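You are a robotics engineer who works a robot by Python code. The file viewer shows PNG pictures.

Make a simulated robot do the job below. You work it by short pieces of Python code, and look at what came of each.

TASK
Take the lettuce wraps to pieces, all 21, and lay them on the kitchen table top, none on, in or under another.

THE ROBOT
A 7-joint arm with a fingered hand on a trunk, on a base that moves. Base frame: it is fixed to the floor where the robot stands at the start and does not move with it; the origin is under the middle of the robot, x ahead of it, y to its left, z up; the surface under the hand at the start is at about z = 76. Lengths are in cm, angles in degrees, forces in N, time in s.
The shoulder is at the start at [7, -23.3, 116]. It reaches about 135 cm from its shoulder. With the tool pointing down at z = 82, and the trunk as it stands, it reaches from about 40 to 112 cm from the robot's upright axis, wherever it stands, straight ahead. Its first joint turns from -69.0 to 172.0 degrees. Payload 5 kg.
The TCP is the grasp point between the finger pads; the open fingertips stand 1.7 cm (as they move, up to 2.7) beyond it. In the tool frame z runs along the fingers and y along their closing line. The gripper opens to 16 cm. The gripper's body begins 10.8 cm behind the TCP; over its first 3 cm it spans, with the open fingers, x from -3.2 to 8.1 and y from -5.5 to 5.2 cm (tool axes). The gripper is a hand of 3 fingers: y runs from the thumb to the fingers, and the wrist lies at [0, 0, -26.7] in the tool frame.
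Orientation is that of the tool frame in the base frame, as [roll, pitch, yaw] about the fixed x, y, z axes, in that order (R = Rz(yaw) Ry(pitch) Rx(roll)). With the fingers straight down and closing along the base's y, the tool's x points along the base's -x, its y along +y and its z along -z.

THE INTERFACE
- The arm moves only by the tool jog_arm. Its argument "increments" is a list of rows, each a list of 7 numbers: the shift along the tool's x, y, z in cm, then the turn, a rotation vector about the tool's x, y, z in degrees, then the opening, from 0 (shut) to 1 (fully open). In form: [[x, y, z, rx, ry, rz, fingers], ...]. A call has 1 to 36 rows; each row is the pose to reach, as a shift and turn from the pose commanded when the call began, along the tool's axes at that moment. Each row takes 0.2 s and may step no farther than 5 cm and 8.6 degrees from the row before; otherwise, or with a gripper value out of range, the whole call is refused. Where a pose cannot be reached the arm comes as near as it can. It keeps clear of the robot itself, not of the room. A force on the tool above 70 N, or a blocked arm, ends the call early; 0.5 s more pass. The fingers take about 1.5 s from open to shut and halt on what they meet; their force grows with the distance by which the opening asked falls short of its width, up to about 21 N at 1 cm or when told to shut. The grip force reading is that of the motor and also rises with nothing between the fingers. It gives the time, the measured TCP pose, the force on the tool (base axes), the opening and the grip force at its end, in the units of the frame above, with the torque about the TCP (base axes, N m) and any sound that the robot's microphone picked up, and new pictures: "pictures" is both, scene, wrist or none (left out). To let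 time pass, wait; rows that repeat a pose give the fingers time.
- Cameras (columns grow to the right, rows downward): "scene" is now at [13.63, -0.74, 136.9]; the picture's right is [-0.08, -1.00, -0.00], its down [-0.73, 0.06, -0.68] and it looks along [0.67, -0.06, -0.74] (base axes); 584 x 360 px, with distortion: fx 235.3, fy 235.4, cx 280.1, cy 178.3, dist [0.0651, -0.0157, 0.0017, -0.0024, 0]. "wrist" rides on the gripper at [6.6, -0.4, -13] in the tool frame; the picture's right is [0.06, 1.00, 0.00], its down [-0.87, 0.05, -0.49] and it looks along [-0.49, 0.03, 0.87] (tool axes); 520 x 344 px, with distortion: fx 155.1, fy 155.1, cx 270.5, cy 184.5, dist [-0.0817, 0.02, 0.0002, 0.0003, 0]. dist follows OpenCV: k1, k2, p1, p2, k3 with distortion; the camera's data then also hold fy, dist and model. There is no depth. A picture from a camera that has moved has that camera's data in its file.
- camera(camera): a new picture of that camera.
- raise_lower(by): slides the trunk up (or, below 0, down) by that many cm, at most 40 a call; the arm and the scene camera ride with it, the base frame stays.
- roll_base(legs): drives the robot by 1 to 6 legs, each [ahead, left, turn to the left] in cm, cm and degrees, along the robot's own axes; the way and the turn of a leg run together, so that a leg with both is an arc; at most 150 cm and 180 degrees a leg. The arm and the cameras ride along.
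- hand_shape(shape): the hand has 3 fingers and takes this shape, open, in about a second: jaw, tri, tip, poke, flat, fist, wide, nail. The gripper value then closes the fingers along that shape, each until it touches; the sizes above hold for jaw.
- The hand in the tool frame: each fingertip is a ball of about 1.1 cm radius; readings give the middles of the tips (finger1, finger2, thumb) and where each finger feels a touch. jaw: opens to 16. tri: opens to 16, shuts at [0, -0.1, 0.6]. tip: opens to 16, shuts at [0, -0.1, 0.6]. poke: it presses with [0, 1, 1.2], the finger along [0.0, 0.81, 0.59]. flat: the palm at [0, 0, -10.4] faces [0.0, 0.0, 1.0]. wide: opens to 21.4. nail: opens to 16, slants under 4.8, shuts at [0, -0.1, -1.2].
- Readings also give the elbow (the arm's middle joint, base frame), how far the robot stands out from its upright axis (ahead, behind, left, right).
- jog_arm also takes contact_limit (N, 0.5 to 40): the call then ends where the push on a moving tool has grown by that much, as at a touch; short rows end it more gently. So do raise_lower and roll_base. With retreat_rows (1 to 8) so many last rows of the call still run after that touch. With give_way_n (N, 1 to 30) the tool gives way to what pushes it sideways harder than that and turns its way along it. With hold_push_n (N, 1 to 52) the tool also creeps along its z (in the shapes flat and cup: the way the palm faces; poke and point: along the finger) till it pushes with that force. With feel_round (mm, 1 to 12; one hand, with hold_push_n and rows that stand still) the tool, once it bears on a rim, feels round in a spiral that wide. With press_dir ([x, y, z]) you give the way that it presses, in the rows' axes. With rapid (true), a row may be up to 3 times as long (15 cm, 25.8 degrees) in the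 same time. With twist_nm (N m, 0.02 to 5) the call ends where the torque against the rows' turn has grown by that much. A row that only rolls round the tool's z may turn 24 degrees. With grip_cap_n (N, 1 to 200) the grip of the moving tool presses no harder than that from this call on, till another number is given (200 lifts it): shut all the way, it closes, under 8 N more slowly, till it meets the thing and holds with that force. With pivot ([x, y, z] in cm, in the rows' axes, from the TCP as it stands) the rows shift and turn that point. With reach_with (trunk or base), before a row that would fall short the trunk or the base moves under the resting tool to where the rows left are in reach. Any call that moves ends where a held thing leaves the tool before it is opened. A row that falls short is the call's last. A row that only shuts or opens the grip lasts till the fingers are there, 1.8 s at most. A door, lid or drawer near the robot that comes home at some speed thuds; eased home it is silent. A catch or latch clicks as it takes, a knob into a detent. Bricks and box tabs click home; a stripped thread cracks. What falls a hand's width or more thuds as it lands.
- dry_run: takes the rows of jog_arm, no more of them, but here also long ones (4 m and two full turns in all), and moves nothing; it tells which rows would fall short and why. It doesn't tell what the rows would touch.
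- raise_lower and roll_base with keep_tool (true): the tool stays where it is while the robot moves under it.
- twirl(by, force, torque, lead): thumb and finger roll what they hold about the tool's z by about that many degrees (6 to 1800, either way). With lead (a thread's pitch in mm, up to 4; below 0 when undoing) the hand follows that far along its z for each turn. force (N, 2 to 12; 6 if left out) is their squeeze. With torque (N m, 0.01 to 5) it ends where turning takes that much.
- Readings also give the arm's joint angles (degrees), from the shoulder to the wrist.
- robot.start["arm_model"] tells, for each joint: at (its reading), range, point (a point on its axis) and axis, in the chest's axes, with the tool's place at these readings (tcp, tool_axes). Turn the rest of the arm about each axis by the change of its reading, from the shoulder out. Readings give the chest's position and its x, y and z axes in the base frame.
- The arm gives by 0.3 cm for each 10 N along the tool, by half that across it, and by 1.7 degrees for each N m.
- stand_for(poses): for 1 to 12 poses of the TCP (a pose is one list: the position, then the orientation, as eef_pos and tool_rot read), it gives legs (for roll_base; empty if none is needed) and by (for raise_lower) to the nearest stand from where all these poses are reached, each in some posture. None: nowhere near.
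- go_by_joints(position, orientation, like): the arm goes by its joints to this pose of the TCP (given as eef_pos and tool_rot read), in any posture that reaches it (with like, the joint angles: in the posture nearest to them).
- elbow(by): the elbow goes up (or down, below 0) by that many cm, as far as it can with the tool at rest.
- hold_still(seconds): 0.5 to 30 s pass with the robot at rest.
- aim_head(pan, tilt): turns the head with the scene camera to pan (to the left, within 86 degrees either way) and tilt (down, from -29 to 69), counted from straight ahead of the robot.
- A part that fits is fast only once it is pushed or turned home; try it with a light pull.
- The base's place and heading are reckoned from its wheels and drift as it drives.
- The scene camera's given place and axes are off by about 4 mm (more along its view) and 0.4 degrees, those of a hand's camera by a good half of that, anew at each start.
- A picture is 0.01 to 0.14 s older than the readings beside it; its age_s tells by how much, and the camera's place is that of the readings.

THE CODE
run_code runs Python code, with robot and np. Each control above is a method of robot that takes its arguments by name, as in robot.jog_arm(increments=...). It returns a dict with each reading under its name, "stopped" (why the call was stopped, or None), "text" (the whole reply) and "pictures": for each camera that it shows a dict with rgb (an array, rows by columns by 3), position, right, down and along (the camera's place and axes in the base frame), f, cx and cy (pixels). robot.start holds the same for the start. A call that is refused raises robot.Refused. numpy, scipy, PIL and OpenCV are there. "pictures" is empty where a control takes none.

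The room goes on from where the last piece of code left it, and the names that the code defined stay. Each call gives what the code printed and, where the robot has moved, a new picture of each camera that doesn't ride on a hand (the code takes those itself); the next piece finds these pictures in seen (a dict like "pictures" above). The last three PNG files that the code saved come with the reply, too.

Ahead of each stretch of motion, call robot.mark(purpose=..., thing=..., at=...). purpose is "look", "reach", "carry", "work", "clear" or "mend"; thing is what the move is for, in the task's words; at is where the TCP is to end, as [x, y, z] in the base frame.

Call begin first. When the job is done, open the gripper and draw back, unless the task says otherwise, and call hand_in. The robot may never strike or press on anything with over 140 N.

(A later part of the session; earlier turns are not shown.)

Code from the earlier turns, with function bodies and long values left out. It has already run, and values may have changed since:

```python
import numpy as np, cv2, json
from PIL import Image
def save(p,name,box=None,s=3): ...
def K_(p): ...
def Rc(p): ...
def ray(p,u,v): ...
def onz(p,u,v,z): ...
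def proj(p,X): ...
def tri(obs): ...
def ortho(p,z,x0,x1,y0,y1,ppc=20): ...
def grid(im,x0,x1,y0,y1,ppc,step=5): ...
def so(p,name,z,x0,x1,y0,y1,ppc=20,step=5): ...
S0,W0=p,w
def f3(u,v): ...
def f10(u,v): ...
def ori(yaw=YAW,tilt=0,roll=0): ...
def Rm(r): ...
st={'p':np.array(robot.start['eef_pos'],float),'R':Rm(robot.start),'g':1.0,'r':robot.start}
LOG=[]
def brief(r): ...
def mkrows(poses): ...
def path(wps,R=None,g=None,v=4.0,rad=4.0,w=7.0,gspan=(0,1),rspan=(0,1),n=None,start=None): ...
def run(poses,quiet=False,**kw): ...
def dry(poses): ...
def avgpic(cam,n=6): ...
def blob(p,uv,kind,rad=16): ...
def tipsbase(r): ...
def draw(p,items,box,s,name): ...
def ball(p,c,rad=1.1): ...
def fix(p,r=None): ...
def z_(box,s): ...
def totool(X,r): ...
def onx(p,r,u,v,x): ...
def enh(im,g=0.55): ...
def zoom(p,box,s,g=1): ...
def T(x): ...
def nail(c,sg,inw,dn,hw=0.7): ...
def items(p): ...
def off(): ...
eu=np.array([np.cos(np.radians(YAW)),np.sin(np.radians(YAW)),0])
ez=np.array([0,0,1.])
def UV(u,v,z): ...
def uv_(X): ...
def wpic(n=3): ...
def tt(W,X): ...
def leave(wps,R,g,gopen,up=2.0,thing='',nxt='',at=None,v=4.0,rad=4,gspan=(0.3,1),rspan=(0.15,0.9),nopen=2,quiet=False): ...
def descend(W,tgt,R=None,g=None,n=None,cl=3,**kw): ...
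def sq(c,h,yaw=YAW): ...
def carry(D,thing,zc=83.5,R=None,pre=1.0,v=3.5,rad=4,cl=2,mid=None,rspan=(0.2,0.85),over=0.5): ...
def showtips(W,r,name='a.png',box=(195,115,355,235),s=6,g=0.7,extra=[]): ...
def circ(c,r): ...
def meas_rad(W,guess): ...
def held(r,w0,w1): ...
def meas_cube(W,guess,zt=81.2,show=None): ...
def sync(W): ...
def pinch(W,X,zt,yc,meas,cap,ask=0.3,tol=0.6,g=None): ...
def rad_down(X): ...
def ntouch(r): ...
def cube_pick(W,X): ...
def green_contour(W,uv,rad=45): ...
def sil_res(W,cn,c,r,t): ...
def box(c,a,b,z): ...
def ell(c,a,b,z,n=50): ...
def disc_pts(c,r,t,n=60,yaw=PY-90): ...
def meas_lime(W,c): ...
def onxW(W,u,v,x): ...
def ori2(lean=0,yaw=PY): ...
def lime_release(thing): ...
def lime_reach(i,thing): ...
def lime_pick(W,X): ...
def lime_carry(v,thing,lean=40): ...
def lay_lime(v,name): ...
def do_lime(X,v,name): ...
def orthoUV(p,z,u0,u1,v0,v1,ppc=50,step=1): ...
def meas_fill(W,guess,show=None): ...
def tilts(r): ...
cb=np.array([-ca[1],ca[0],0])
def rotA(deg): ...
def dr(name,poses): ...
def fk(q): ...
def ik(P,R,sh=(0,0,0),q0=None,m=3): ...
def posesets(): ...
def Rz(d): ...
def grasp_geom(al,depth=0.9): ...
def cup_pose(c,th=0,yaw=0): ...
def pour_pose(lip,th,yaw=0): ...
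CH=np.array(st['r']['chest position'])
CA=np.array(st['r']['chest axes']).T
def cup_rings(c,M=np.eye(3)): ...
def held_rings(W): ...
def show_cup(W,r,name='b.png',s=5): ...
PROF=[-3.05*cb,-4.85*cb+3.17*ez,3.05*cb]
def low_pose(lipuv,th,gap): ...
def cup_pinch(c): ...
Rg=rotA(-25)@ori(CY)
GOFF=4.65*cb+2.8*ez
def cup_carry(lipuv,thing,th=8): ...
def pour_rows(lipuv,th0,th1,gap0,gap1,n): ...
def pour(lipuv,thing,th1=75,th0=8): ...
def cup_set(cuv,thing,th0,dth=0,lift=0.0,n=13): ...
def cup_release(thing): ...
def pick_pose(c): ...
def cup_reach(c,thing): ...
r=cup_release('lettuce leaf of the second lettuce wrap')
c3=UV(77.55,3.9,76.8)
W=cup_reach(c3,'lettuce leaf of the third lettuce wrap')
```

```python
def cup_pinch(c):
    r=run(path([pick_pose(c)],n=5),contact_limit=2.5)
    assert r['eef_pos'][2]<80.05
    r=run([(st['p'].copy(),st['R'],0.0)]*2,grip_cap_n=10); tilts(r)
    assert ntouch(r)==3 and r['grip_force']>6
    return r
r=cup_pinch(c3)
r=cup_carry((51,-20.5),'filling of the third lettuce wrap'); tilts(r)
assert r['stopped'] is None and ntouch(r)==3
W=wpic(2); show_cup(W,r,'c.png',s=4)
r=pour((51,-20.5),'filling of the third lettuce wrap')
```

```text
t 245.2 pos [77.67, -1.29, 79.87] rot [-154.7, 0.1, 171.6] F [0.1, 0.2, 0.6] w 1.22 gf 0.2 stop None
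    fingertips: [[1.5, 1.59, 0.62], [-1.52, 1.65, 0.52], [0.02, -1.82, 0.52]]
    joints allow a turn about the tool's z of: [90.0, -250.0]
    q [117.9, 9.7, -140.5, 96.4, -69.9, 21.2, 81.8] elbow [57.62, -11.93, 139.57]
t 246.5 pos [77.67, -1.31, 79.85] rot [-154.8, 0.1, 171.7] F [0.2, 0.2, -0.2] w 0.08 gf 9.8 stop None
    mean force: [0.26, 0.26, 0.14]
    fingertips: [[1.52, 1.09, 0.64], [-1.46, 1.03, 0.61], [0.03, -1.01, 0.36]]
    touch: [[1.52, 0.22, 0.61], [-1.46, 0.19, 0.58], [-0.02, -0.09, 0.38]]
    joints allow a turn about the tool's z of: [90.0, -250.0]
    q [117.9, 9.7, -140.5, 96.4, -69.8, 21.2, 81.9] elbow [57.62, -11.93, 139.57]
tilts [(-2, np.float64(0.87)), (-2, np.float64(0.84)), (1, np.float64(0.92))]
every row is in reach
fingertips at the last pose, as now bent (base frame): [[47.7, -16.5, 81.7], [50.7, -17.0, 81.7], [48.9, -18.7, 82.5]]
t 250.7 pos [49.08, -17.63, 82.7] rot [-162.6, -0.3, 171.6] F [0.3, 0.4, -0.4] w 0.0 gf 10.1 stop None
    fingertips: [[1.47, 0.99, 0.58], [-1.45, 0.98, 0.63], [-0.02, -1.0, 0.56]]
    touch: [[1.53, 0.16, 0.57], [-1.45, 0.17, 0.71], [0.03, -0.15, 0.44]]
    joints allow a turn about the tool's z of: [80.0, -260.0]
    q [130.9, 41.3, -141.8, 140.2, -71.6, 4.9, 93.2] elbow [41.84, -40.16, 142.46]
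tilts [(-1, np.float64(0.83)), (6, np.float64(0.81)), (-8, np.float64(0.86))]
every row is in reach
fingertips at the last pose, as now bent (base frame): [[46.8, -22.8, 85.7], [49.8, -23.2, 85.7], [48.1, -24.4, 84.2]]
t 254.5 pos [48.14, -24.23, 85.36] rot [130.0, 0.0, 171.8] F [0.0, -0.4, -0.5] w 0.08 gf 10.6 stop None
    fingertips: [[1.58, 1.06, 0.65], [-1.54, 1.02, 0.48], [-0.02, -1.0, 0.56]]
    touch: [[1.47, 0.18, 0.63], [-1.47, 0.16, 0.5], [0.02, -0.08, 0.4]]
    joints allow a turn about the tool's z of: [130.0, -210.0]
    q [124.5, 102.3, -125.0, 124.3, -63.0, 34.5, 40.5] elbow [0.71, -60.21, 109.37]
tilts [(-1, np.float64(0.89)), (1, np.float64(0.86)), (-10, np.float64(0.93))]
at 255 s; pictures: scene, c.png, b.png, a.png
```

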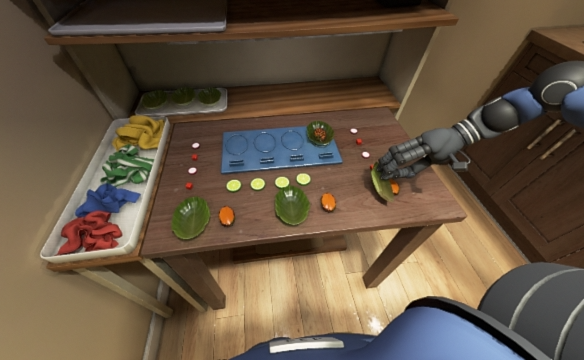

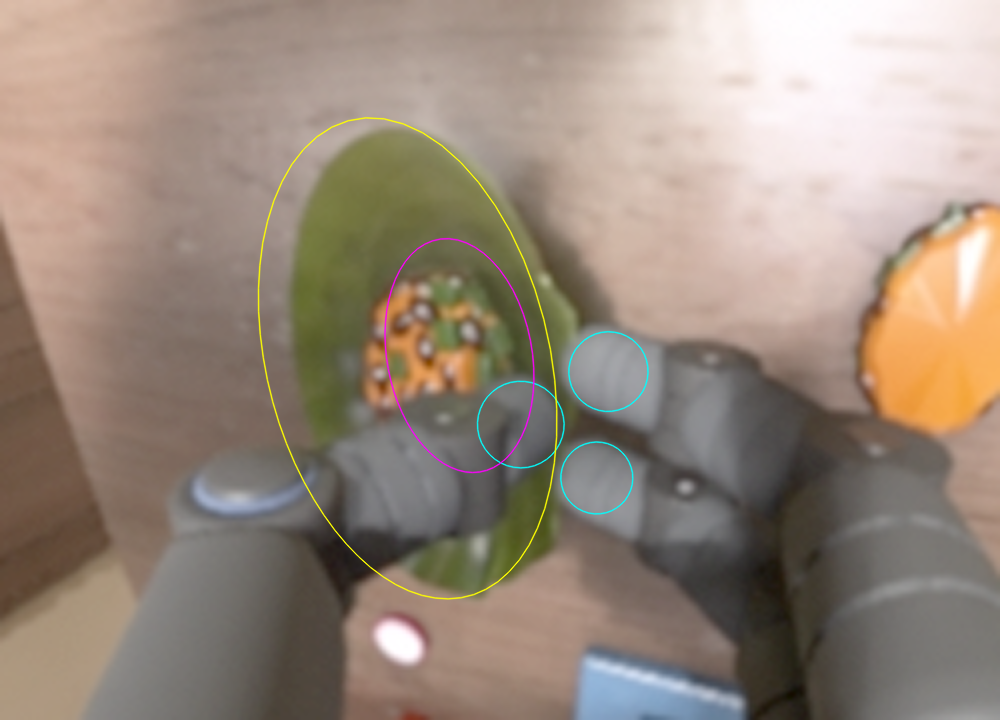

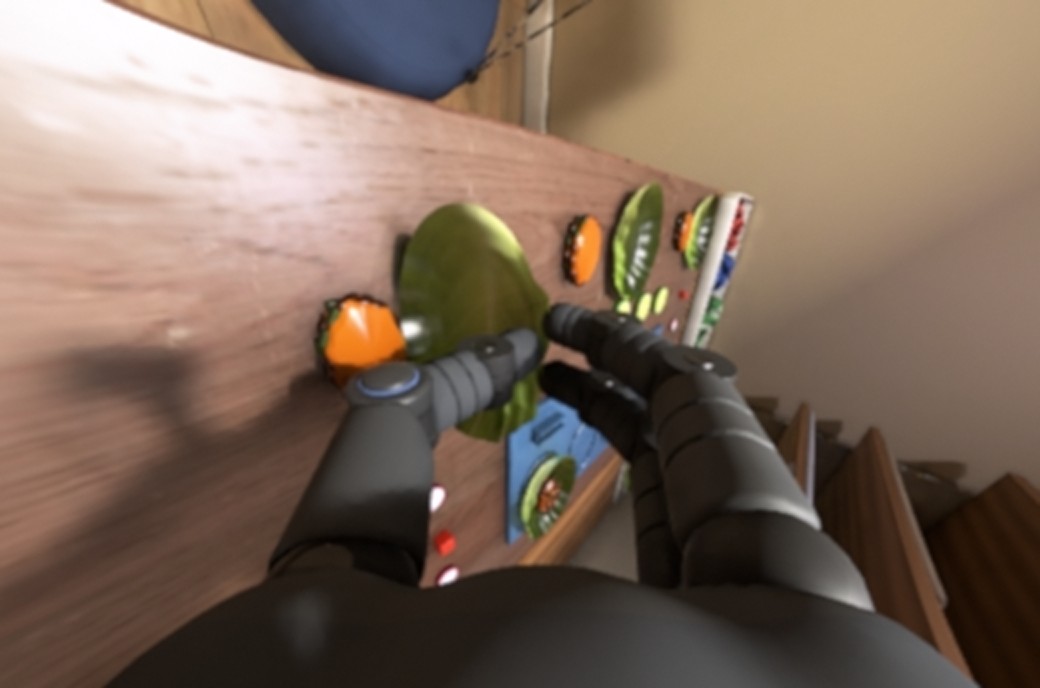

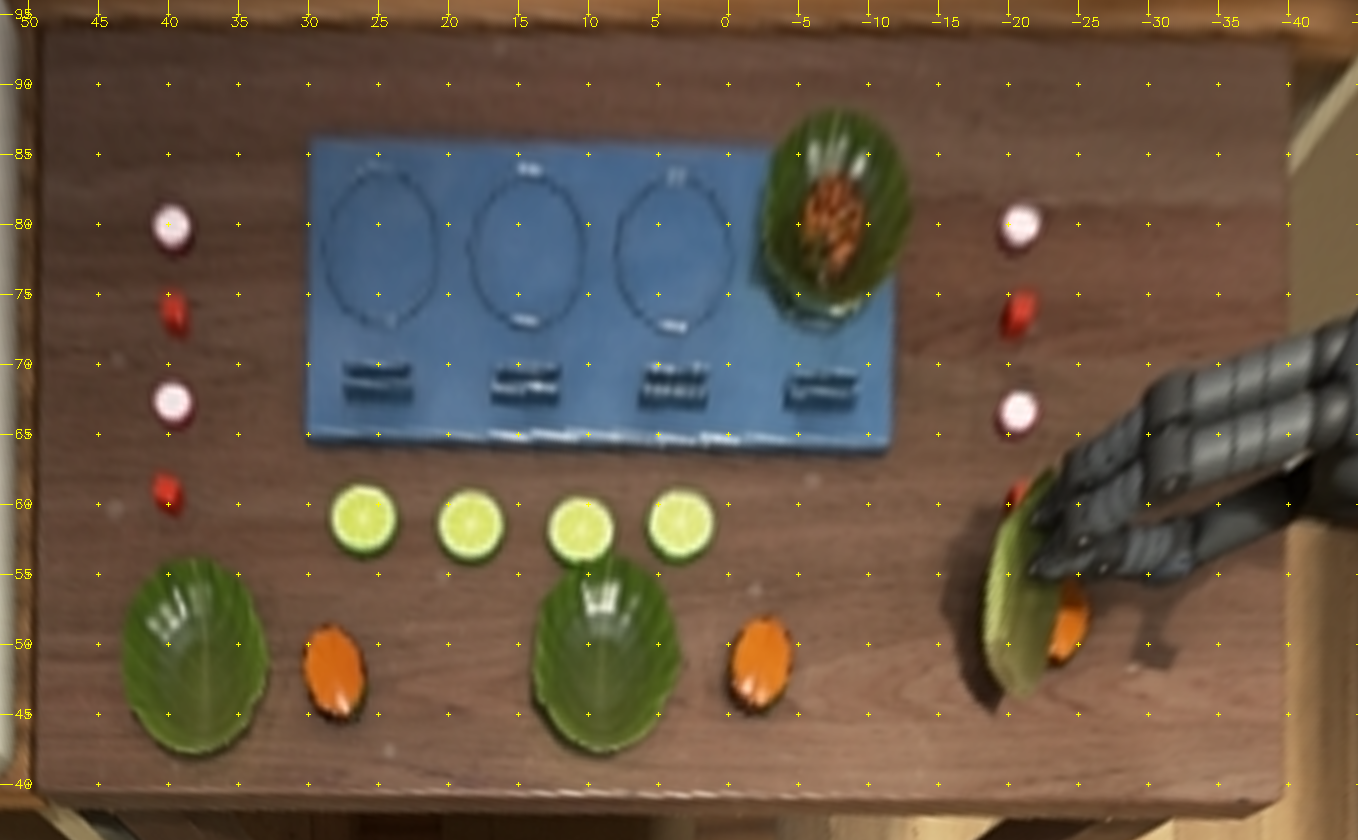

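```python
def cup_far(cuv,thing,th0,lipuv):
    c=UV(*cuv,76.0); Pe,_=cup_pose(c)
    robot.mark(purpose='carry',thing=thing,at=[float(x) for x in Pe])
    p=st['p'].copy(); zc=Pe[2]+4.6
    a=[]
    for k,(dv,gap,th) in enumerate([(0.3,0.25,th0),(1.0,0.4,th0-2),(1.9,0.9,th0-6),(2.5,1.8,th0-12),(2.8,2.8,th0-19)]):
        P,R=low_pose((lipuv[0],lipuv[1]+dv),th,gap); a.append((P,R,0.0))
    P0=a[-1][0]; mid=np.r_[P0[:2]+0.45*(Pe[:2]-P0[:2]),zc+2.0]
    b=path([mid,np.r_[Pe[:2],zc],Pe+0.9*ez],Rg,0.0,start=a[-1],v=3.2,rspan=(0,0.8),rad=3)
    # the cup's lowest point on the way
    lows=[(P+min(((R@Rg.T)@(q-GOFF))[2] for q in PROF)*ez)[2] for P,R,_ in a+b]; print(np.round(lows,1))
    t=robot.dry_run(increments=mkrows(a+b))['text'].split('\n')[0]; print(t); assert t.startswith('every')
    r=run(a+b); assert r['stopped'] is None
    return run(path([Pe-0.1*ez],n=3),contact_limit=2)
r=cup_far((82,-32),'lettuce leaf of the third lettuce wrap',75,(51,-20.5)); tilts(r)
W=wpic(2); show_cup(W,r,'c.png',s=4)
```

```text
[76.2 76.4 76.9 77.8 78.8 78.8 78.8 78.8 78.8 78.9 79.  79.3 79.5 79.9
 80.2 80.6 81.1 80.8 79.6 78.1 77.2 76.9]
every row is in reach
t 259.3 pos [77.92, -37.52, 80.13] rot [-154.8, 0.3, 171.9] F [-0.2, 0.2, 0.0] w 0.07 gf 10.4 stop None
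    fingertips: [[1.49, 0.99, 0.56], [-1.52, 1.01, 0.67], [-0.02, -1.0, 0.56]]
    touch: [[1.53, 0.24, 0.61], [-1.51, 0.18, 0.58], [-0.02, -0.11, 0.42]]
    joints allow a turn about the tool's z of: [120.0, -220.0]
    the forearm leant on something, up to 21 N
    q [117.3, 41.8, -140.3, 92.5, -78.3, 3.0, 51.3] elbow [47.19, -40.45, 133.09]
t 260.2 pos [78.2, -37.37, 80.01] rot [-155.2, 1.3, 171.8] F [-0.3, 0.4, 0.1] w 0.07 gf 10.0 stop None
    fingertips: [[1.49, 0.99, 0.56], [-1.52, 1.01, 0.67], [-0.02, -1.0, 0.56]]
    touch: [[1.57, 0.22, 0.59], [-1.45, 0.26, 0.58], [0.02, -0.14, 0.41]]
    joints allow a turn about the tool's z of: [120.0, -220.0]
    the forearm leant on something, up to 81 N
    hardest press of base, trunk or arm so far: 81 N
    q [116.4, 41.7, -139.9, 91.5, -77.5, 2.6, 51.3] elbow [47.27, -40.21, 132.8]
tilts [(2, np.float64(0.77)), (-7, np.float64(0.76)), (-10, np.float64(0.87))]
at 260 s; hardest press of base, trunk or arm so far: 81 N; pictures: scene, c.png
```

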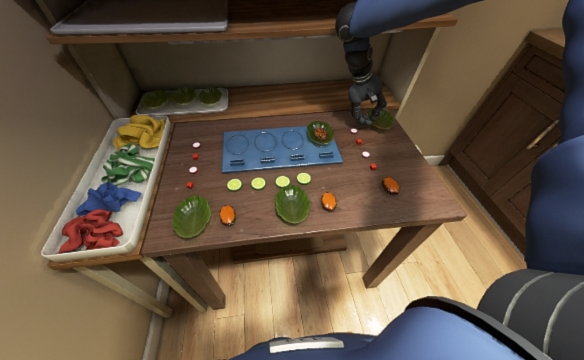

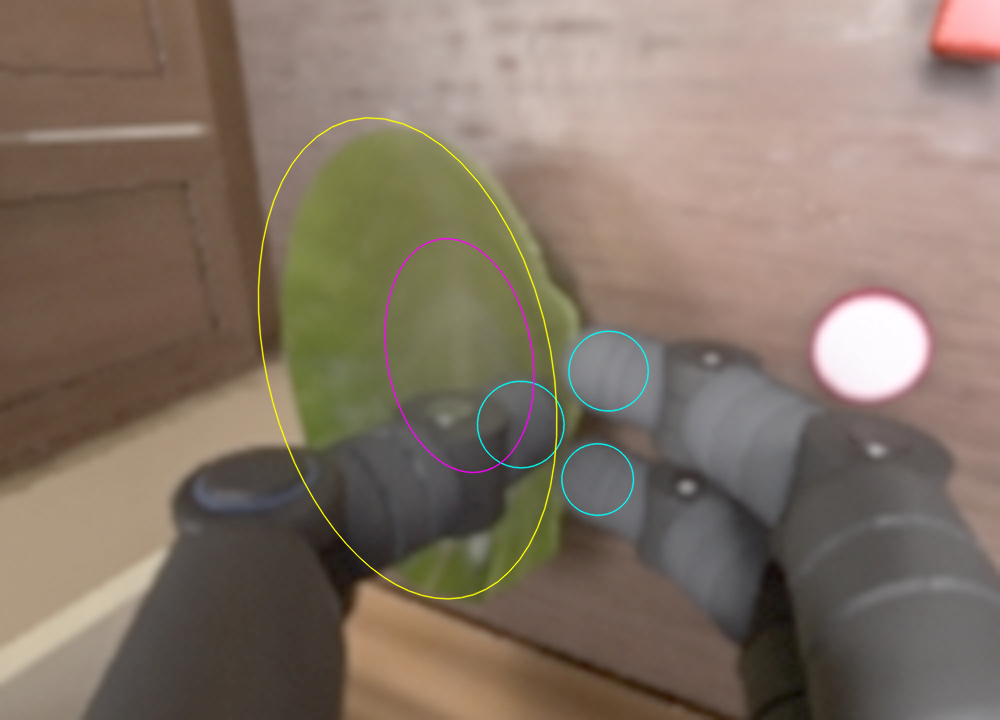

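```python
p=st['p'].copy(); T_=p+3.2*ez-6.5*eu
robot.mark(purpose='mend',thing='lettuce leaf of the third lettuce wrap',at=[float(x) for x in T_])
r=run([(p+1.6*ez-0.4*eu,Rg,0.0),(p+2.6*ez-1.6*eu,Rg,0.0),(p+3.1*ez-3.4*eu,Rg,0.0),(p+3.2*ez-5.2*eu,Rg,0.0),(p+3.2*ez-6.2*eu,Rg,0.0),(T_,Rg,0.0)])
def armpts(r):
    CHr=np.array(r['chest position']); CAr=np.array(r['chest axes']).T
    return np.array([uv_(CAr@x+CHr) for x in fk(np.array(r['joint angles']))[2][3:]])
print('at the contact\n',armpts(LOG[-2]),'\nnow\n',armpts(r))
for q in LOG:
    if 195<q['t']<247 and 79.5<q['eef_pos'][2]<80 and q['eef_pos'][0]>75: print(q['t'],armpts(q)[1:3].tolist())
S=avgpic('scene',3); Image.fromarray(zoom(S,(290,0,470,140),6,0.6)).save('a.png')
```

```text
t 261.9 pos [71.36, -36.8, 82.22] rot [-154.7, 0.0, 172.0] F [-0.6, -1.1, -0.5] w 0.07 gf 10.0 stop None
    fingertips: [[1.58, 1.03, 0.46], [-1.52, 1.01, 0.67], [-0.02, -1.0, 0.56]]
    touch: [[1.46, 0.2, 0.56], [-1.53, 0.16, 0.67], [-0.02, -0.09, 0.5]]
    joints allow a turn about the tool's z of: [110.0, -230.0]
    the forearm leant on something, up to 85 N
    hardest press of base, trunk or arm so far: 84 N
    q [122.0, 46.3, -140.7, 103.5, -81.4, 1.2, 56.5] elbow [42.91, -43.78, 134.86]
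at the contact
 [[ 51.12 -34.41 132.83]
 [ 81.16 -11.72 112.95]
 [ 81.64 -15.91 104.52]
 [ 81.72 -18.23  99.54]] 
now
 [[ 48.09 -38.6  134.64]
 [ 74.91 -11.94 115.04]
 [ 75.04 -16.06 106.57]
 [ 75.03 -18.42 101.6 ]]
196.2 [[72.84, 50.33, 107.3], [78.38, 44.83, 102.04]]
197.5 [[72.86, 50.32, 107.29], [78.41, 44.83, 102.01]]
222.0 [[72.86, 34.23, 111.59], [77.18, 30.22, 104.24]]
223.4 [[72.87, 34.22, 111.58], [77.19, 30.21, 104.23]]
245.2 [[73.61, 24.26, 112.04], [76.94, 20.01, 104.31]]
246.5 [[73.61, 24.26, 112.04], [76.94, 20.03, 104.31]]
at 262 s; hardest press of base, trunk or arm so far: 84 N; pictures: scene, a.png
```

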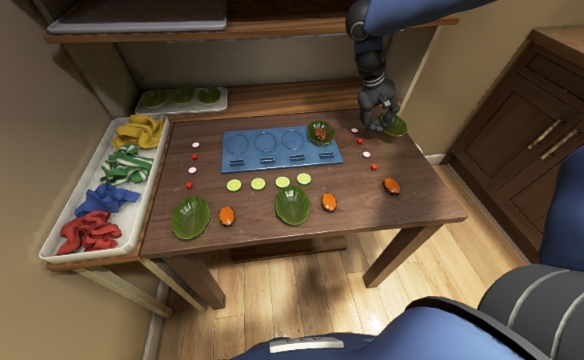

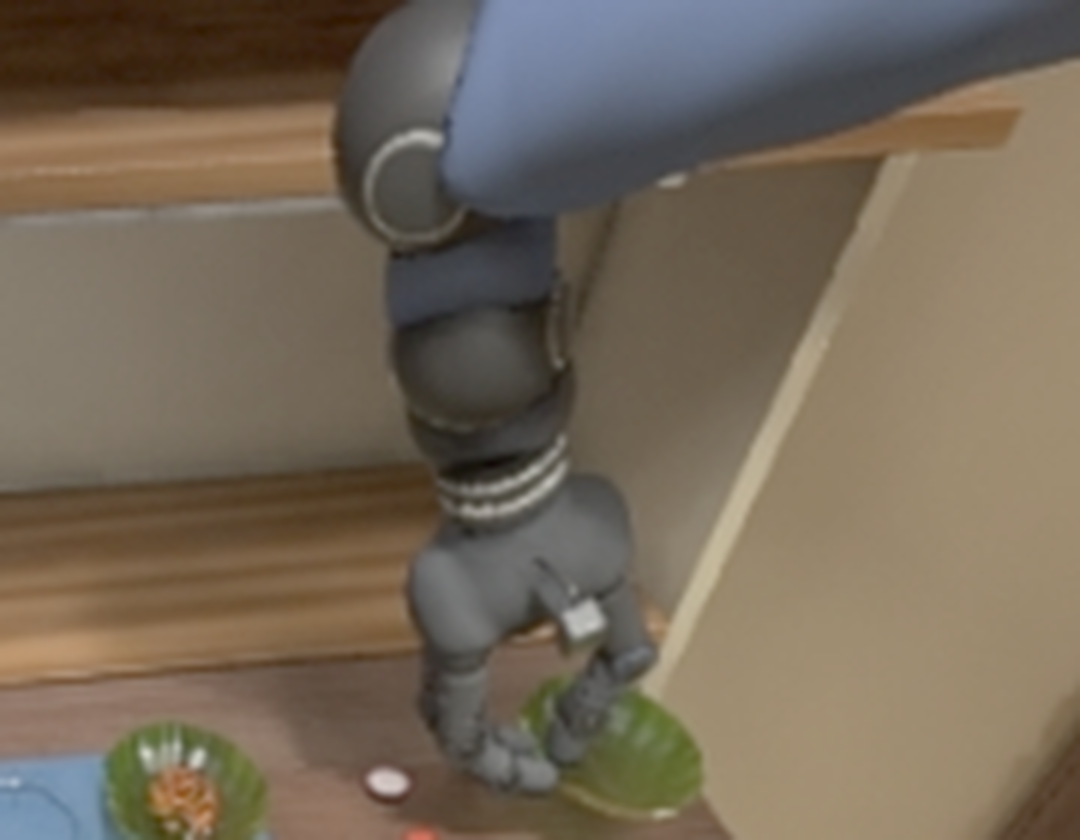

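```python
X,e=tri([(S0,466,53),(S,460,18)]); print('shelf corner',uv_(X),e)
X,e=tri([(S0,466,57),(S,459,24)]); print('shelf corner low',uv_(X),e)
for u,v in [(100,46),(200,49),(300,52),(380,55)]:
    print([uv_(onz(S0,u,v,z)) for z in (108,110,112)])
save(S0,'a.png',(60,0,420,90),4)
```

```text
shelf corner [ 87.9  -48.06 110.21] [array([-0.2,  0.8]), array([ 0.2, -0.8])]
shelf corner low [ 88.15 -48.89 108.79] [array([-0.6,  1.8]), array([ 0.5, -1.8])]
[array([ 94.91,  61.55, 108.  ]), array([ 89.29,  57.36, 110.  ]), array([ 83.66,  53.17, 112.  ])]
[array([ 95.85,  30.33, 108.  ]), array([ 90.16,  28.3 , 110.  ]), array([ 84.47,  26.27, 112.  ])]
[array([ 95.48,  -1.94, 108.  ]), array([ 89.81,  -1.74, 110.  ]), array([ 84.14,  -1.53, 112.  ])]
[array([ 93.44, -26.65, 108.  ]), array([ 87.92, -24.73, 110.  ]), array([ 82.39, -22.82, 112.  ])]
at 262 s; hardest press of base, trunk or arm so far: 84 N; pictures: a.png
```

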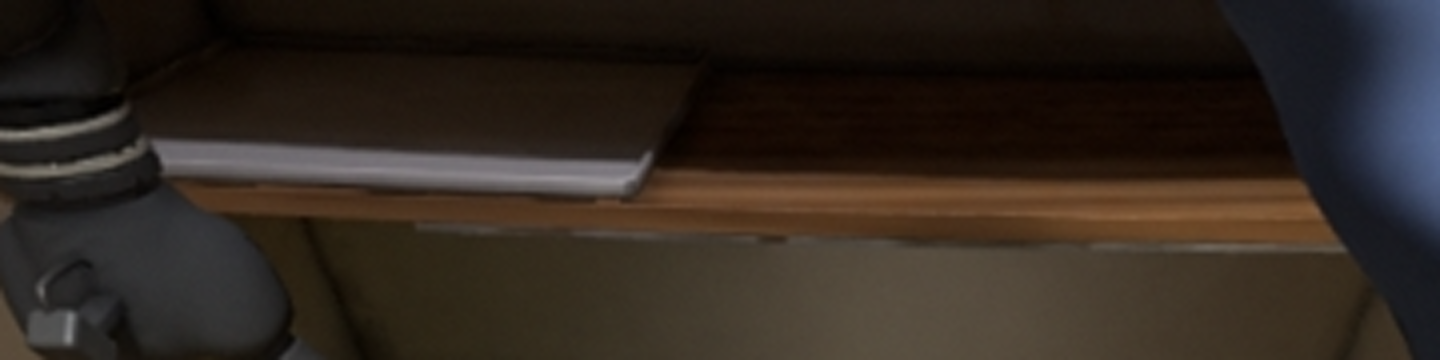

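```python
def leant(r): return 'leant' in r['text']
Pe=np.r_[st['p'][:2],78.72]
robot.mark(purpose='carry',thing='lettuce leaf of the third lettuce wrap',at=[float(x) for x in Pe])
r=run(path([Pe],n=6),contact_limit=2); tilts(r)
assert not leant(r)
W=wpic(2); show_cup(W,r,'c.png',s=4)
r=cup_release('lettuce leaf of the third lettuce wrap'); assert not leant(r)
c4=UV(77.3,-6.4,76.8)
def shelf_gap(poses,q0=None):
    q=np.array(st['r']['joint angles']) if q0 is None else q0; out=[]
    for x in poses:
        q,e=ik(x[0],x[1],q0=q,m=1); pts=[uv_(CA@y+CH) for y in fk(q)[2][4:]]
        out.append(round(min(np.hypot(max(0,87.5-a[0]),max(0,abs(a[2]-109)-1.5))-7 for a in pts),1))
    return out
Pg=pick_pose(c4); print('shelf gap',shelf_gap([(Pg-7*Rg[:,2],Rg),(Pg,Rg),(Pg+6*ez,Rg)]))
```

```text
t 263.7 pos [71.29, -36.77, 78.74] rot [-154.8, -0.2, 172.0] F [0.7, -0.3, 0.2] w 0.07 gf 9.9 stop None
    fingertips: [[1.58, 1.03, 0.46], [-1.52, 1.01, 0.67], [-0.02, -1.0, 0.56]]
    touch: [[1.54, 0.1, 0.56], [-1.53, 0.18, 0.6], [-0.03, -0.07, 0.42]]
    joints allow a turn about the tool's z of: [110.0, -230.0]
    hardest press of base, trunk or arm so far: 84 N
    q [119.0, 46.3, -140.6, 102.9, -79.6, -0.6, 57.2] elbow [43.71, -43.68, 133.16]
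tilts [(6, np.float64(0.94)), (-5, np.float64(0.83)), (-9, np.float64(0.94))]
t 266.0 pos [71.5, -35.1, 81.99] rot [-154.8, -0.1, 172.0] F [0.2, -0.2, 0.7] w 1.11 gf 0.0 stop None
    fingertips: [[1.46, 1.68, 0.68], [-1.52, 1.72, 0.68], [0.02, -1.81, 0.57]]
    joints allow a turn about the tool's z of: [110.0, -230.0]
    hardest press of base, trunk or arm so far: 84 N
    q [121.4, 45.3, -139.8, 103.9, -81.5, 1.6, 58.0] elbow [43.65, -42.91, 135.14]
shelf gap [np.float64(2.9), np.float64(3.5), np.float64(2.9)]
at 266 s; hardest press of base, trunk or arm so far: 84 N; pictures: scene, c.png
```

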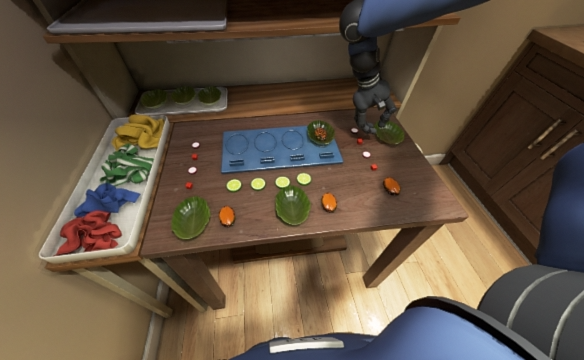

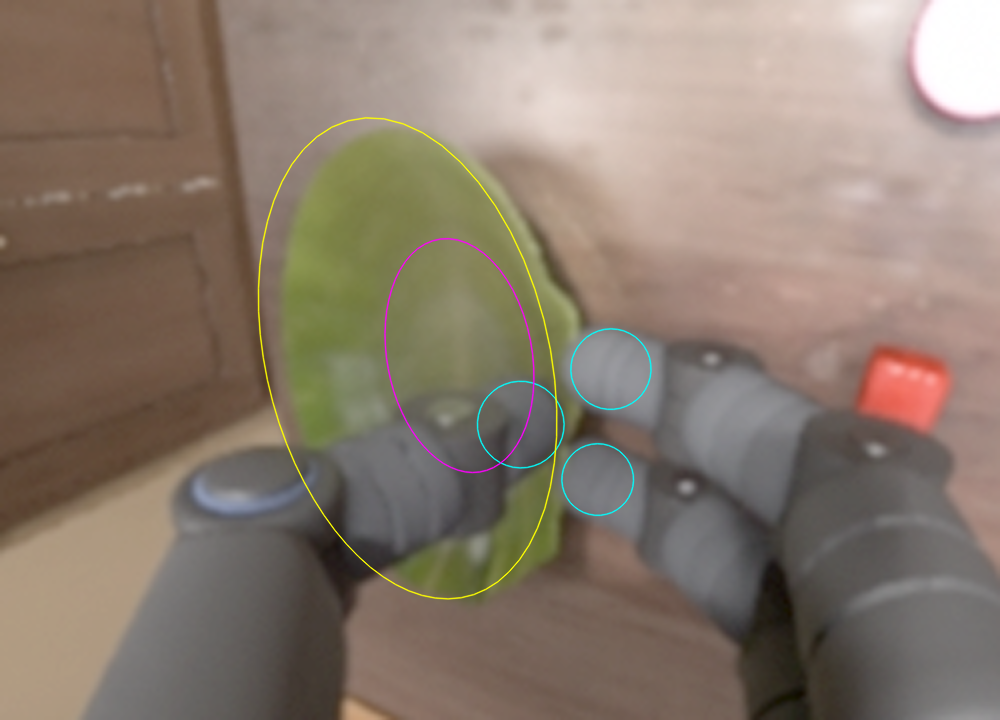

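```python
W=cup_reach(c4,'lettuce leaf of the fourth lettuce wrap'); assert not leant(st['r'])
print(armpts(st['r']))
lipuv=(56.5,-9.5)
dr('pour',[pour_pose(UV(*lipuv,81.6),8),low_pose(lipuv,30,1),low_pose(lipuv,50,0.5),low_pose(lipuv,76,0.2)])
dr('set',[cup_pose(UV(59.5,-32,80)),cup_pose(UV(59.5,-32,76))])
S=avgpic('scene',3); Image.fromarray(orthoUV(S,77.2,36,96,-45,52,14,5)).save('a.png')
```

```text
every row is in reach
fingertips at the last pose, as now bent (base frame): [[75.2, -8.8, 81.3], [78.1, -9.3, 81.2], [76.2, -12.1, 82.9]]
t 268.8 pos [76.56, -10.25, 82.59] rot [-154.8, -0.2, 172.0] F [0.5, -0.4, -0.3] w 1.12 gf 0.1 stop None
    fingertips: [[1.46, 1.68, 0.68], [-1.52, 1.72, 0.68], [0.02, -1.81, 0.57]]
    joints allow a turn about the tool's z of: [90.0, -250.0]
    hardest press of base, trunk or arm so far: 84 N
    q [119.9, 19.5, -139.4, 100.7, -74.2, 16.7, 76.1] elbow [55.13, -21.21, 140.38]
[77.21 -0.43 82.7 ]
[[ 57.25 -14.54 140.18]
 [ 74.18  15.32 114.98]
 [ 76.76  10.85 107.1 ]
 [ 76.73   8.5  102.12]]
pour every row is in reach
set every row is in reach
at 269 s; hardest press of base, trunk or arm so far: 84 N; pictures: scene, b.png, a.png
```

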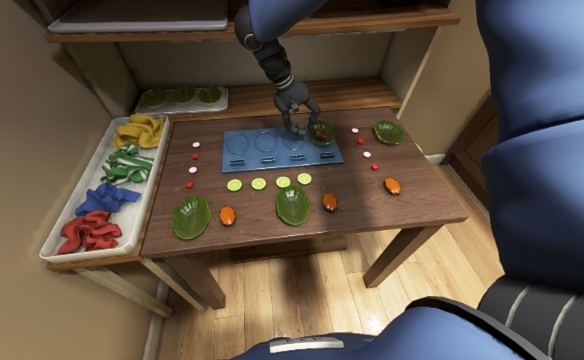

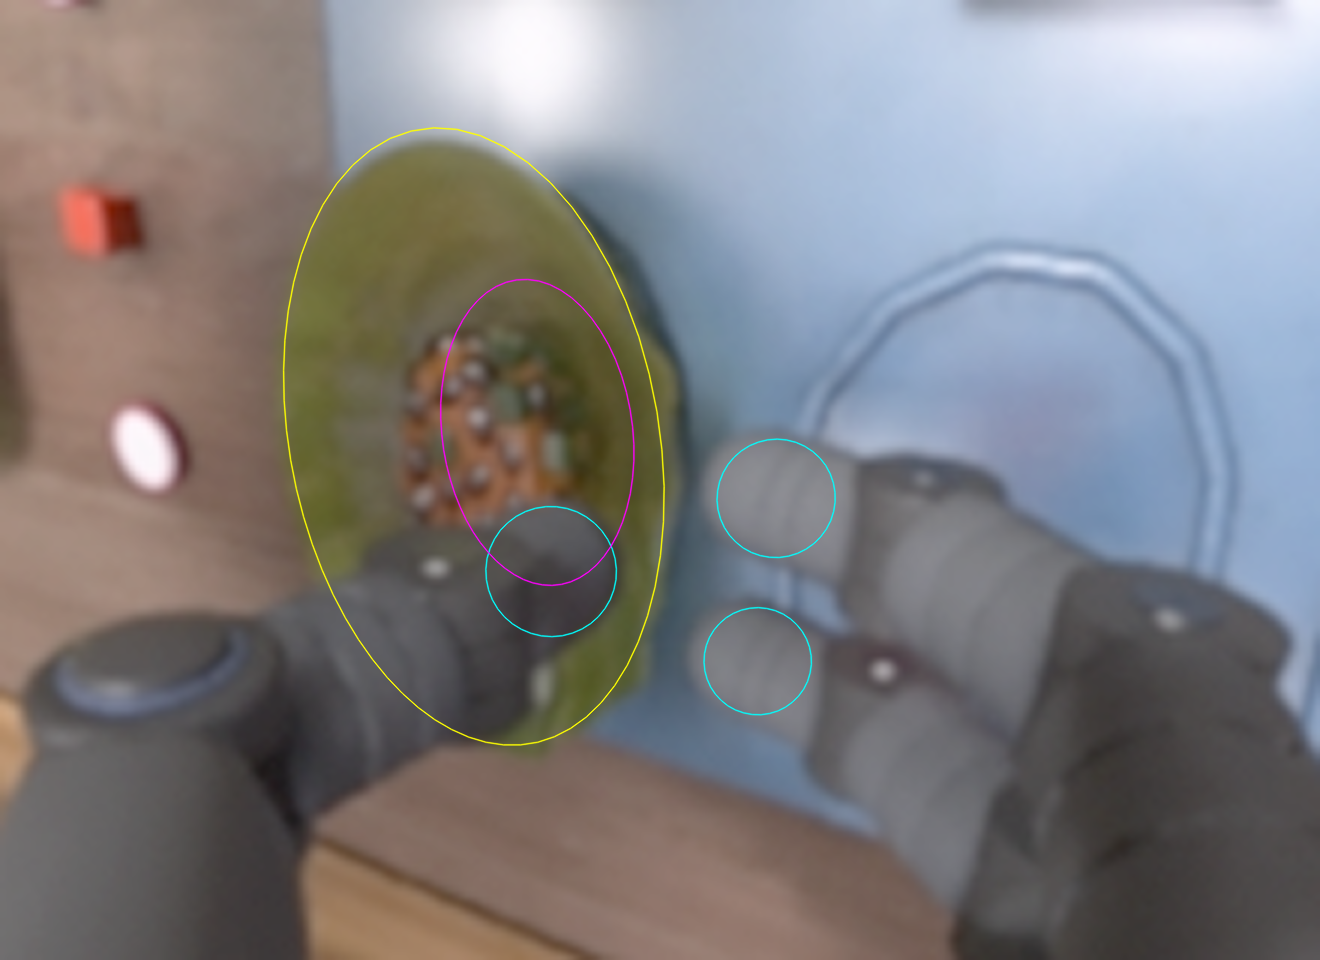

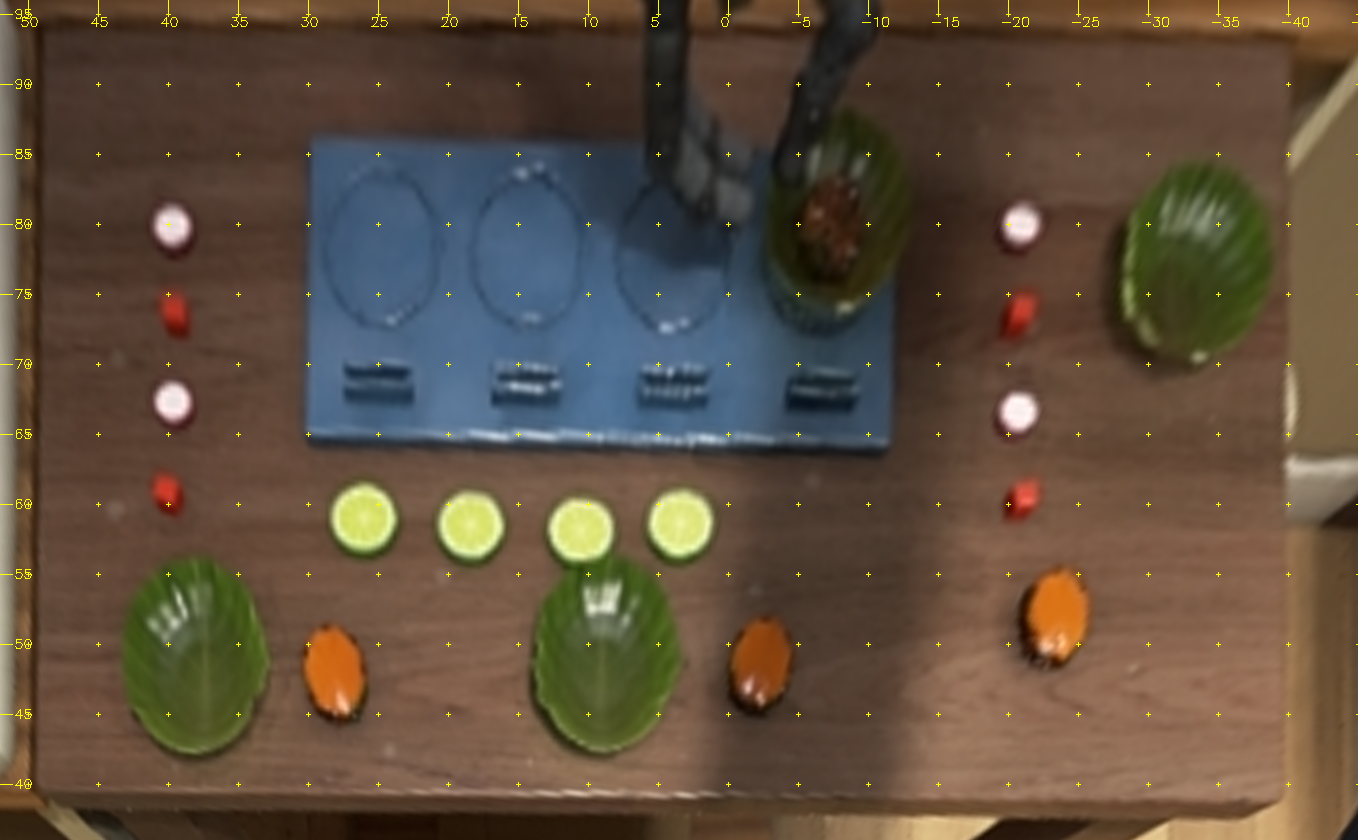

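```python
c4=UV(77.5,-6.5,76.8); lipuv=(56.3,-9.5)
r=cup_pinch(c4); assert not leant(r)
r=cup_carry(lipuv,'filling of the fourth lettuce wrap'); tilts(r)
assert r['stopped'] is None and ntouch(r)==3 and not leant(r)
W=wpic(2); show_cup(W,r,'c.png',s=4)
r=pour(lipuv,'filling of the fourth lettuce wrap')
```

```text
t 270.6 pos [76.47, -11.59, 79.88] rot [-154.8, -0.2, 172.0] F [0.9, 0.1, 0.4] w 1.12 gf 0.0 stop None
    fingertips: [[1.46, 1.68, 0.68], [-1.52, 1.72, 0.68], [0.02, -1.81, 0.57]]
    joints allow a turn about the tool's z of: [100.0, -250.0]
    hardest press of base, trunk or arm so far: 84 N
    q [118.0, 20.5, -140.1, 100.4, -73.2, 14.4, 75.9] elbow [55.56, -22.4, 138.7]
t 271.9 pos [76.46, -11.6, 79.87] rot [-154.8, -0.2, 172.0] F [0.4, -0.5, 0.2] w 0.01 gf 9.7 stop None
    mean force: [0.0, -0.15, 0.18]
    fingertips: [[1.47, 1.11, 0.59], [-1.55, 0.98, 0.6], [-0.06, -1.08, 0.37]]
    touch: [[1.48, 0.22, 0.58], [-1.58, 0.07, 0.63], [-0.01, -0.01, 0.41]]
    joints allow a turn about the tool's z of: [100.0, -250.0]
    hardest press of base, trunk or arm so far: 84 N
    q [118.0, 20.5, -140.1, 100.4, -73.2, 14.4, 75.9] elbow [55.56, -22.4, 138.7]
tilts [(-1, np.float64(0.89)), (2, np.float64(0.91)), (2, np.float64(1.07))]
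every row is in reach
fingertips at the last pose, as now bent (base frame): [[54.4, -6.3, 81.6], [57.3, -6.8, 81.7], [55.6, -8.4, 82.4]]
t 275.2 pos [55.58, -7.1, 82.44] rot [-162.6, 0.0, 171.5] F [-0.2, -0.7, -0.5] w 0.02 gf 10.0 stop None
    fingertips: [[1.47, 1.11, 0.59], [-1.55, 0.98, 0.6], [-0.06, -1.08, 0.37]]
    touch: [[1.44, 0.24, 0.62], [-1.53, 0.16, 0.58], [-0.07, -0.08, 0.36]]
    joints allow a turn about the tool's z of: [70.0, -270.0]
    hardest press of base, trunk or arm so far: 84 N
    q [124.4, 29.7, -133.1, 131.5, -70.7, 10.2, 98.7] elbow [49.62, -30.33, 142.21]
tilts [(2, np.float64(0.87)), (-1, np.float64(0.82)), (-1, np.float64(1.0))]
every row is in reach
fingertips at the last pose, as now bent (base frame): [[53.5, -12.5, 85.7], [56.4, -13.0, 85.6], [54.7, -14.2, 84.3]]
t 278.9 pos [54.89, -13.68, 85.28] rot [130.2, 0.2, 171.9] F [-0.7, 0.3, 0.3] w 0.02 gf 9.8 stop None
    fingertips: [[1.47, 1.11, 0.59], [-1.55, 0.98, 0.6], [-0.06, -1.08, 0.37]]
    touch: [[1.47, 0.22, 0.48], [-1.44, 0.09, 0.66], [-0.04, -0.09, 0.52]]
    joints allow a turn about the tool's z of: [110.0, -220.0]
    hardest press of base, trunk or arm so far: 84 N
    q [113.5, 88.3, -121.8, 127.1, -44.0, 27.9, 54.9] elbow [12.4, -60.97, 116.07]
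tilts [(-7, np.float64(0.9)), (4, np.float64(0.9)), (9, np.float64(1.0))]
at 279 s; hardest press of base, trunk or arm so far: 84 N; pictures: scene, c.png, b.png, a.png
```

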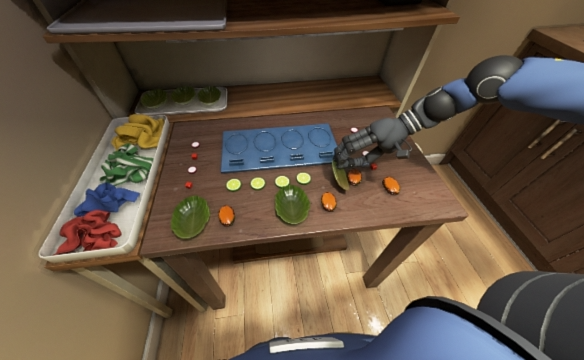

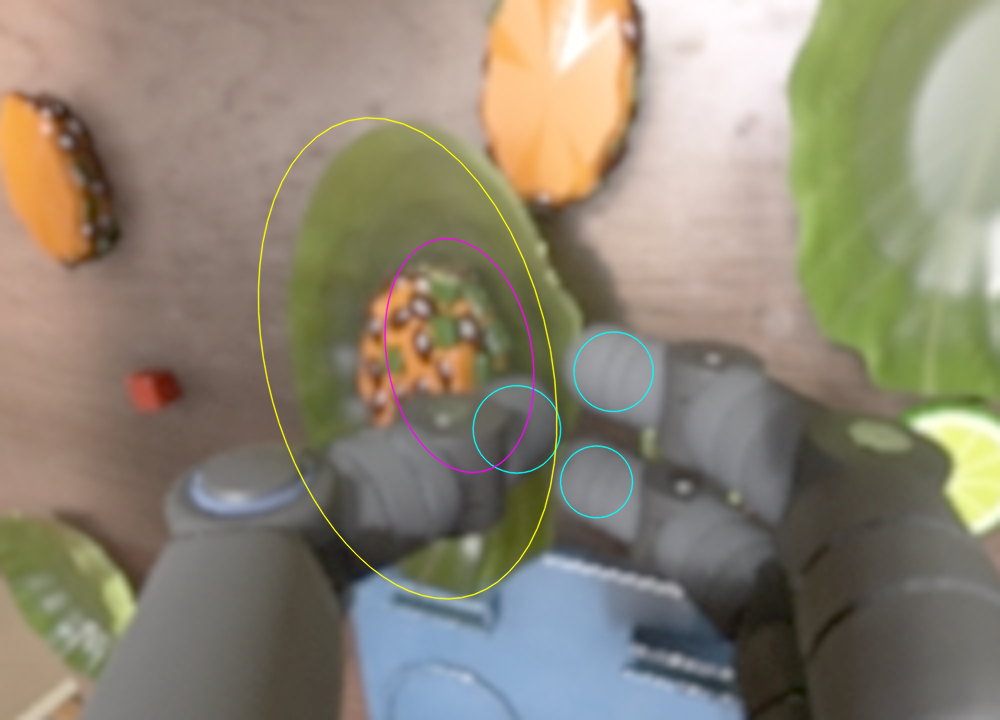

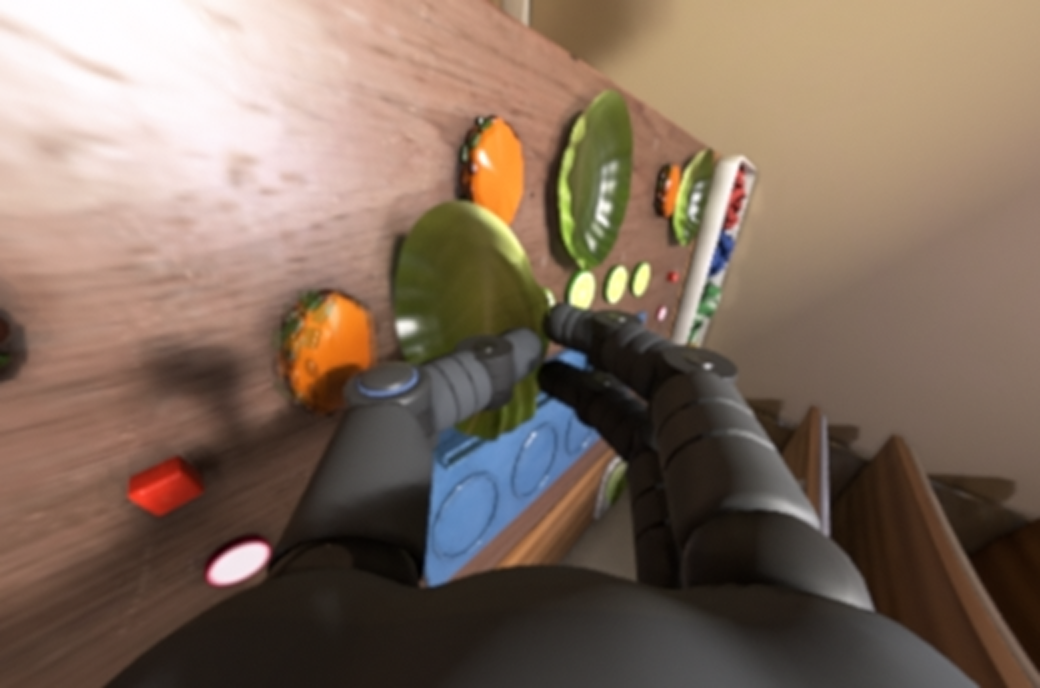

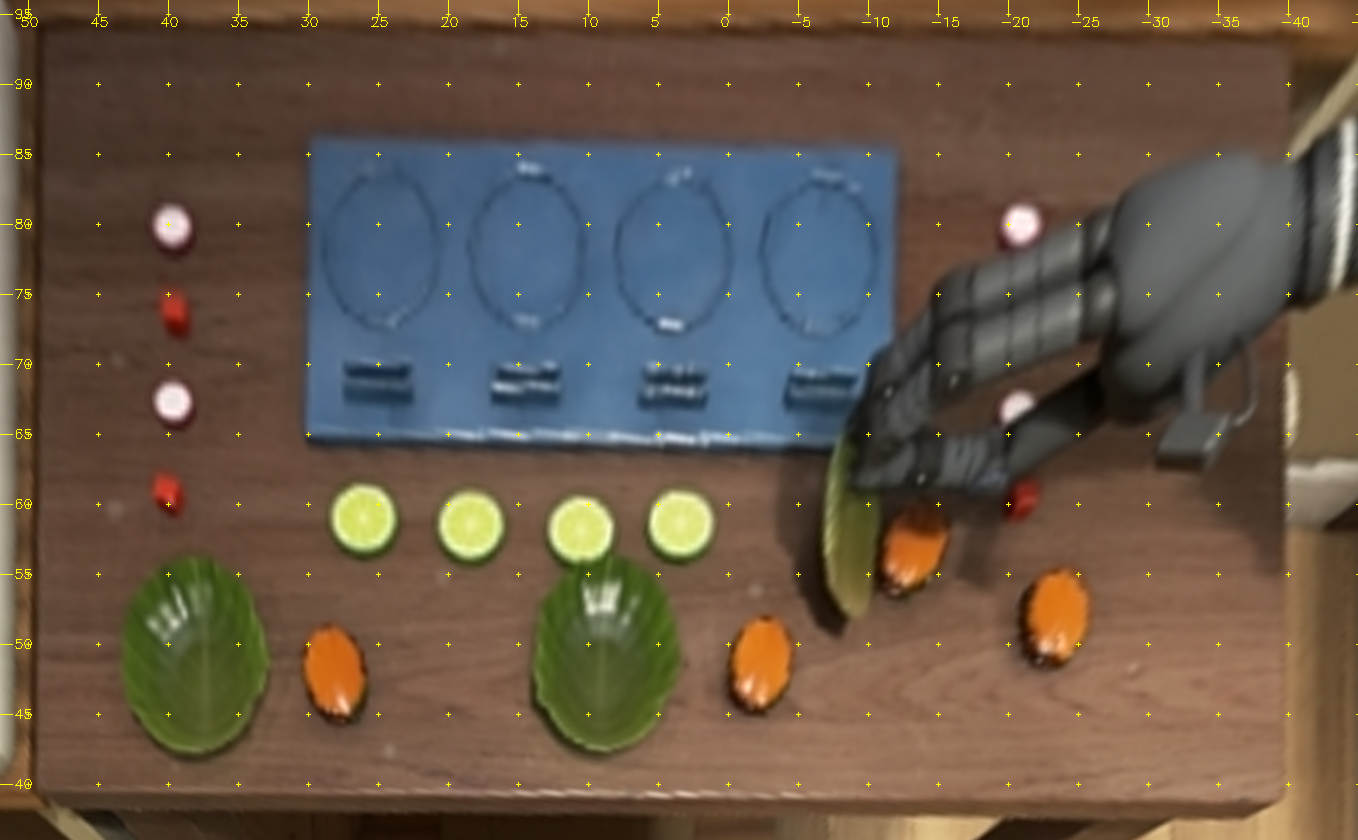

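```python
Pe,_=cup_pose(UV(59.7,-32.2,76.0))
robot.mark(purpose='carry',thing='lettuce leaf of the fourth lettuce wrap',at=[float(x) for x in Pe])
from scipy.interpolate import PchipInterpolator as PI
p0=st['p'].copy(); n=20; out=[]
kn=[0,0.25,0.5,0.78,1]
fv=PI(kn,[0,-0.04,0.35,0.95,1]); fg=PI(kn,[0.2,3.8,4.6,3.9,0.9]); ft=PI(kn,[75,58,24,2,0])
for k in range(1,n+1):
    s=k/n; s=0.55*s+0.45*(3*s*s-2*s**3); th=float(ft(s))
    P,R=low_pose((0,0),th,float(fg(s))); out.append((np.r_[p0[:2]+(Pe[:2]-p0[:2])*float(fv(s)),P[2]],R,0.0))
for P,R,_ in out:
    M=R@Rg.T; print(uv_(P)[1],[uv_(P+M@(q-GOFF))[1:].tolist() for q in PROF])
t=robot.dry_run(increments=mkrows(out))['text'].split('\n')[0]; print(t); print(min(shelf_gap(out[::3])))
```

```text
-6.46 [[-5.92, 77.65], [-9.47, 76.81], [-4.22, 83.51]]
-6.22 [[-5.95, 78.23], [-9.52, 77.5], [-4.05, 84.02]]
-6.04 [[-6.14, 78.79], [-9.74, 78.22], [-3.99, 84.49]]
-5.94 [[-6.53, 79.27], [-10.15, 78.92], [-4.04, 84.83]]
-5.9 [[-7.08, 79.58], [-10.73, 79.49], [-4.19, 84.95]]
-5.93 [[-7.8, 79.86], [-11.44, 80.09], [-4.46, 84.97]]
-6.9 [[-9.74, 80.14], [-13.33, 80.82], [-5.8, 84.79]]
-8.92 [[-12.92, 80.38], [-16.36, 81.6], [-8.3, 84.36]]
-11.49 [[-16.58, 80.54], [-19.78, 82.3], [-11.39, 83.73]]
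-14.02 [[-19.91, 80.6], [-22.84, 82.76], [-14.34, 83.08]]
-16.86 [[-23.34, 80.56], [-26.02, 83.03], [-17.53, 82.42]]
-20.25 [[-27.22, 80.45], [-29.63, 83.19], [-21.25, 81.69]]
-23.42 [[-30.74, 80.28], [-32.9, 83.22], [-24.68, 80.99]]
-25.69 [[-33.22, 80.08], [-35.2, 83.14], [-27.13, 80.43]]
-26.61 [[-34.22, 79.84], [-36.11, 82.95], [-28.12, 80.03]]
-26.98 [[-34.63, 79.4], [-36.49, 82.53], [-28.53, 79.52]]
-27.26 [[-34.93, 78.79], [-36.76, 81.94], [-28.83, 78.85]]
-27.44 [[-35.12, 78.11], [-36.94, 81.28], [-29.02, 78.14]]
-27.53 [[-35.22, 77.47], [-37.02, 80.63], [-29.12, 77.47]]
-27.55 [[-35.25, 76.9], [-37.05, 80.07], [-29.15, 76.9]]
every row is in reach
19.9
at 279 s; hardest press of base, trunk or arm so far: 84 N; pictures: scene
```

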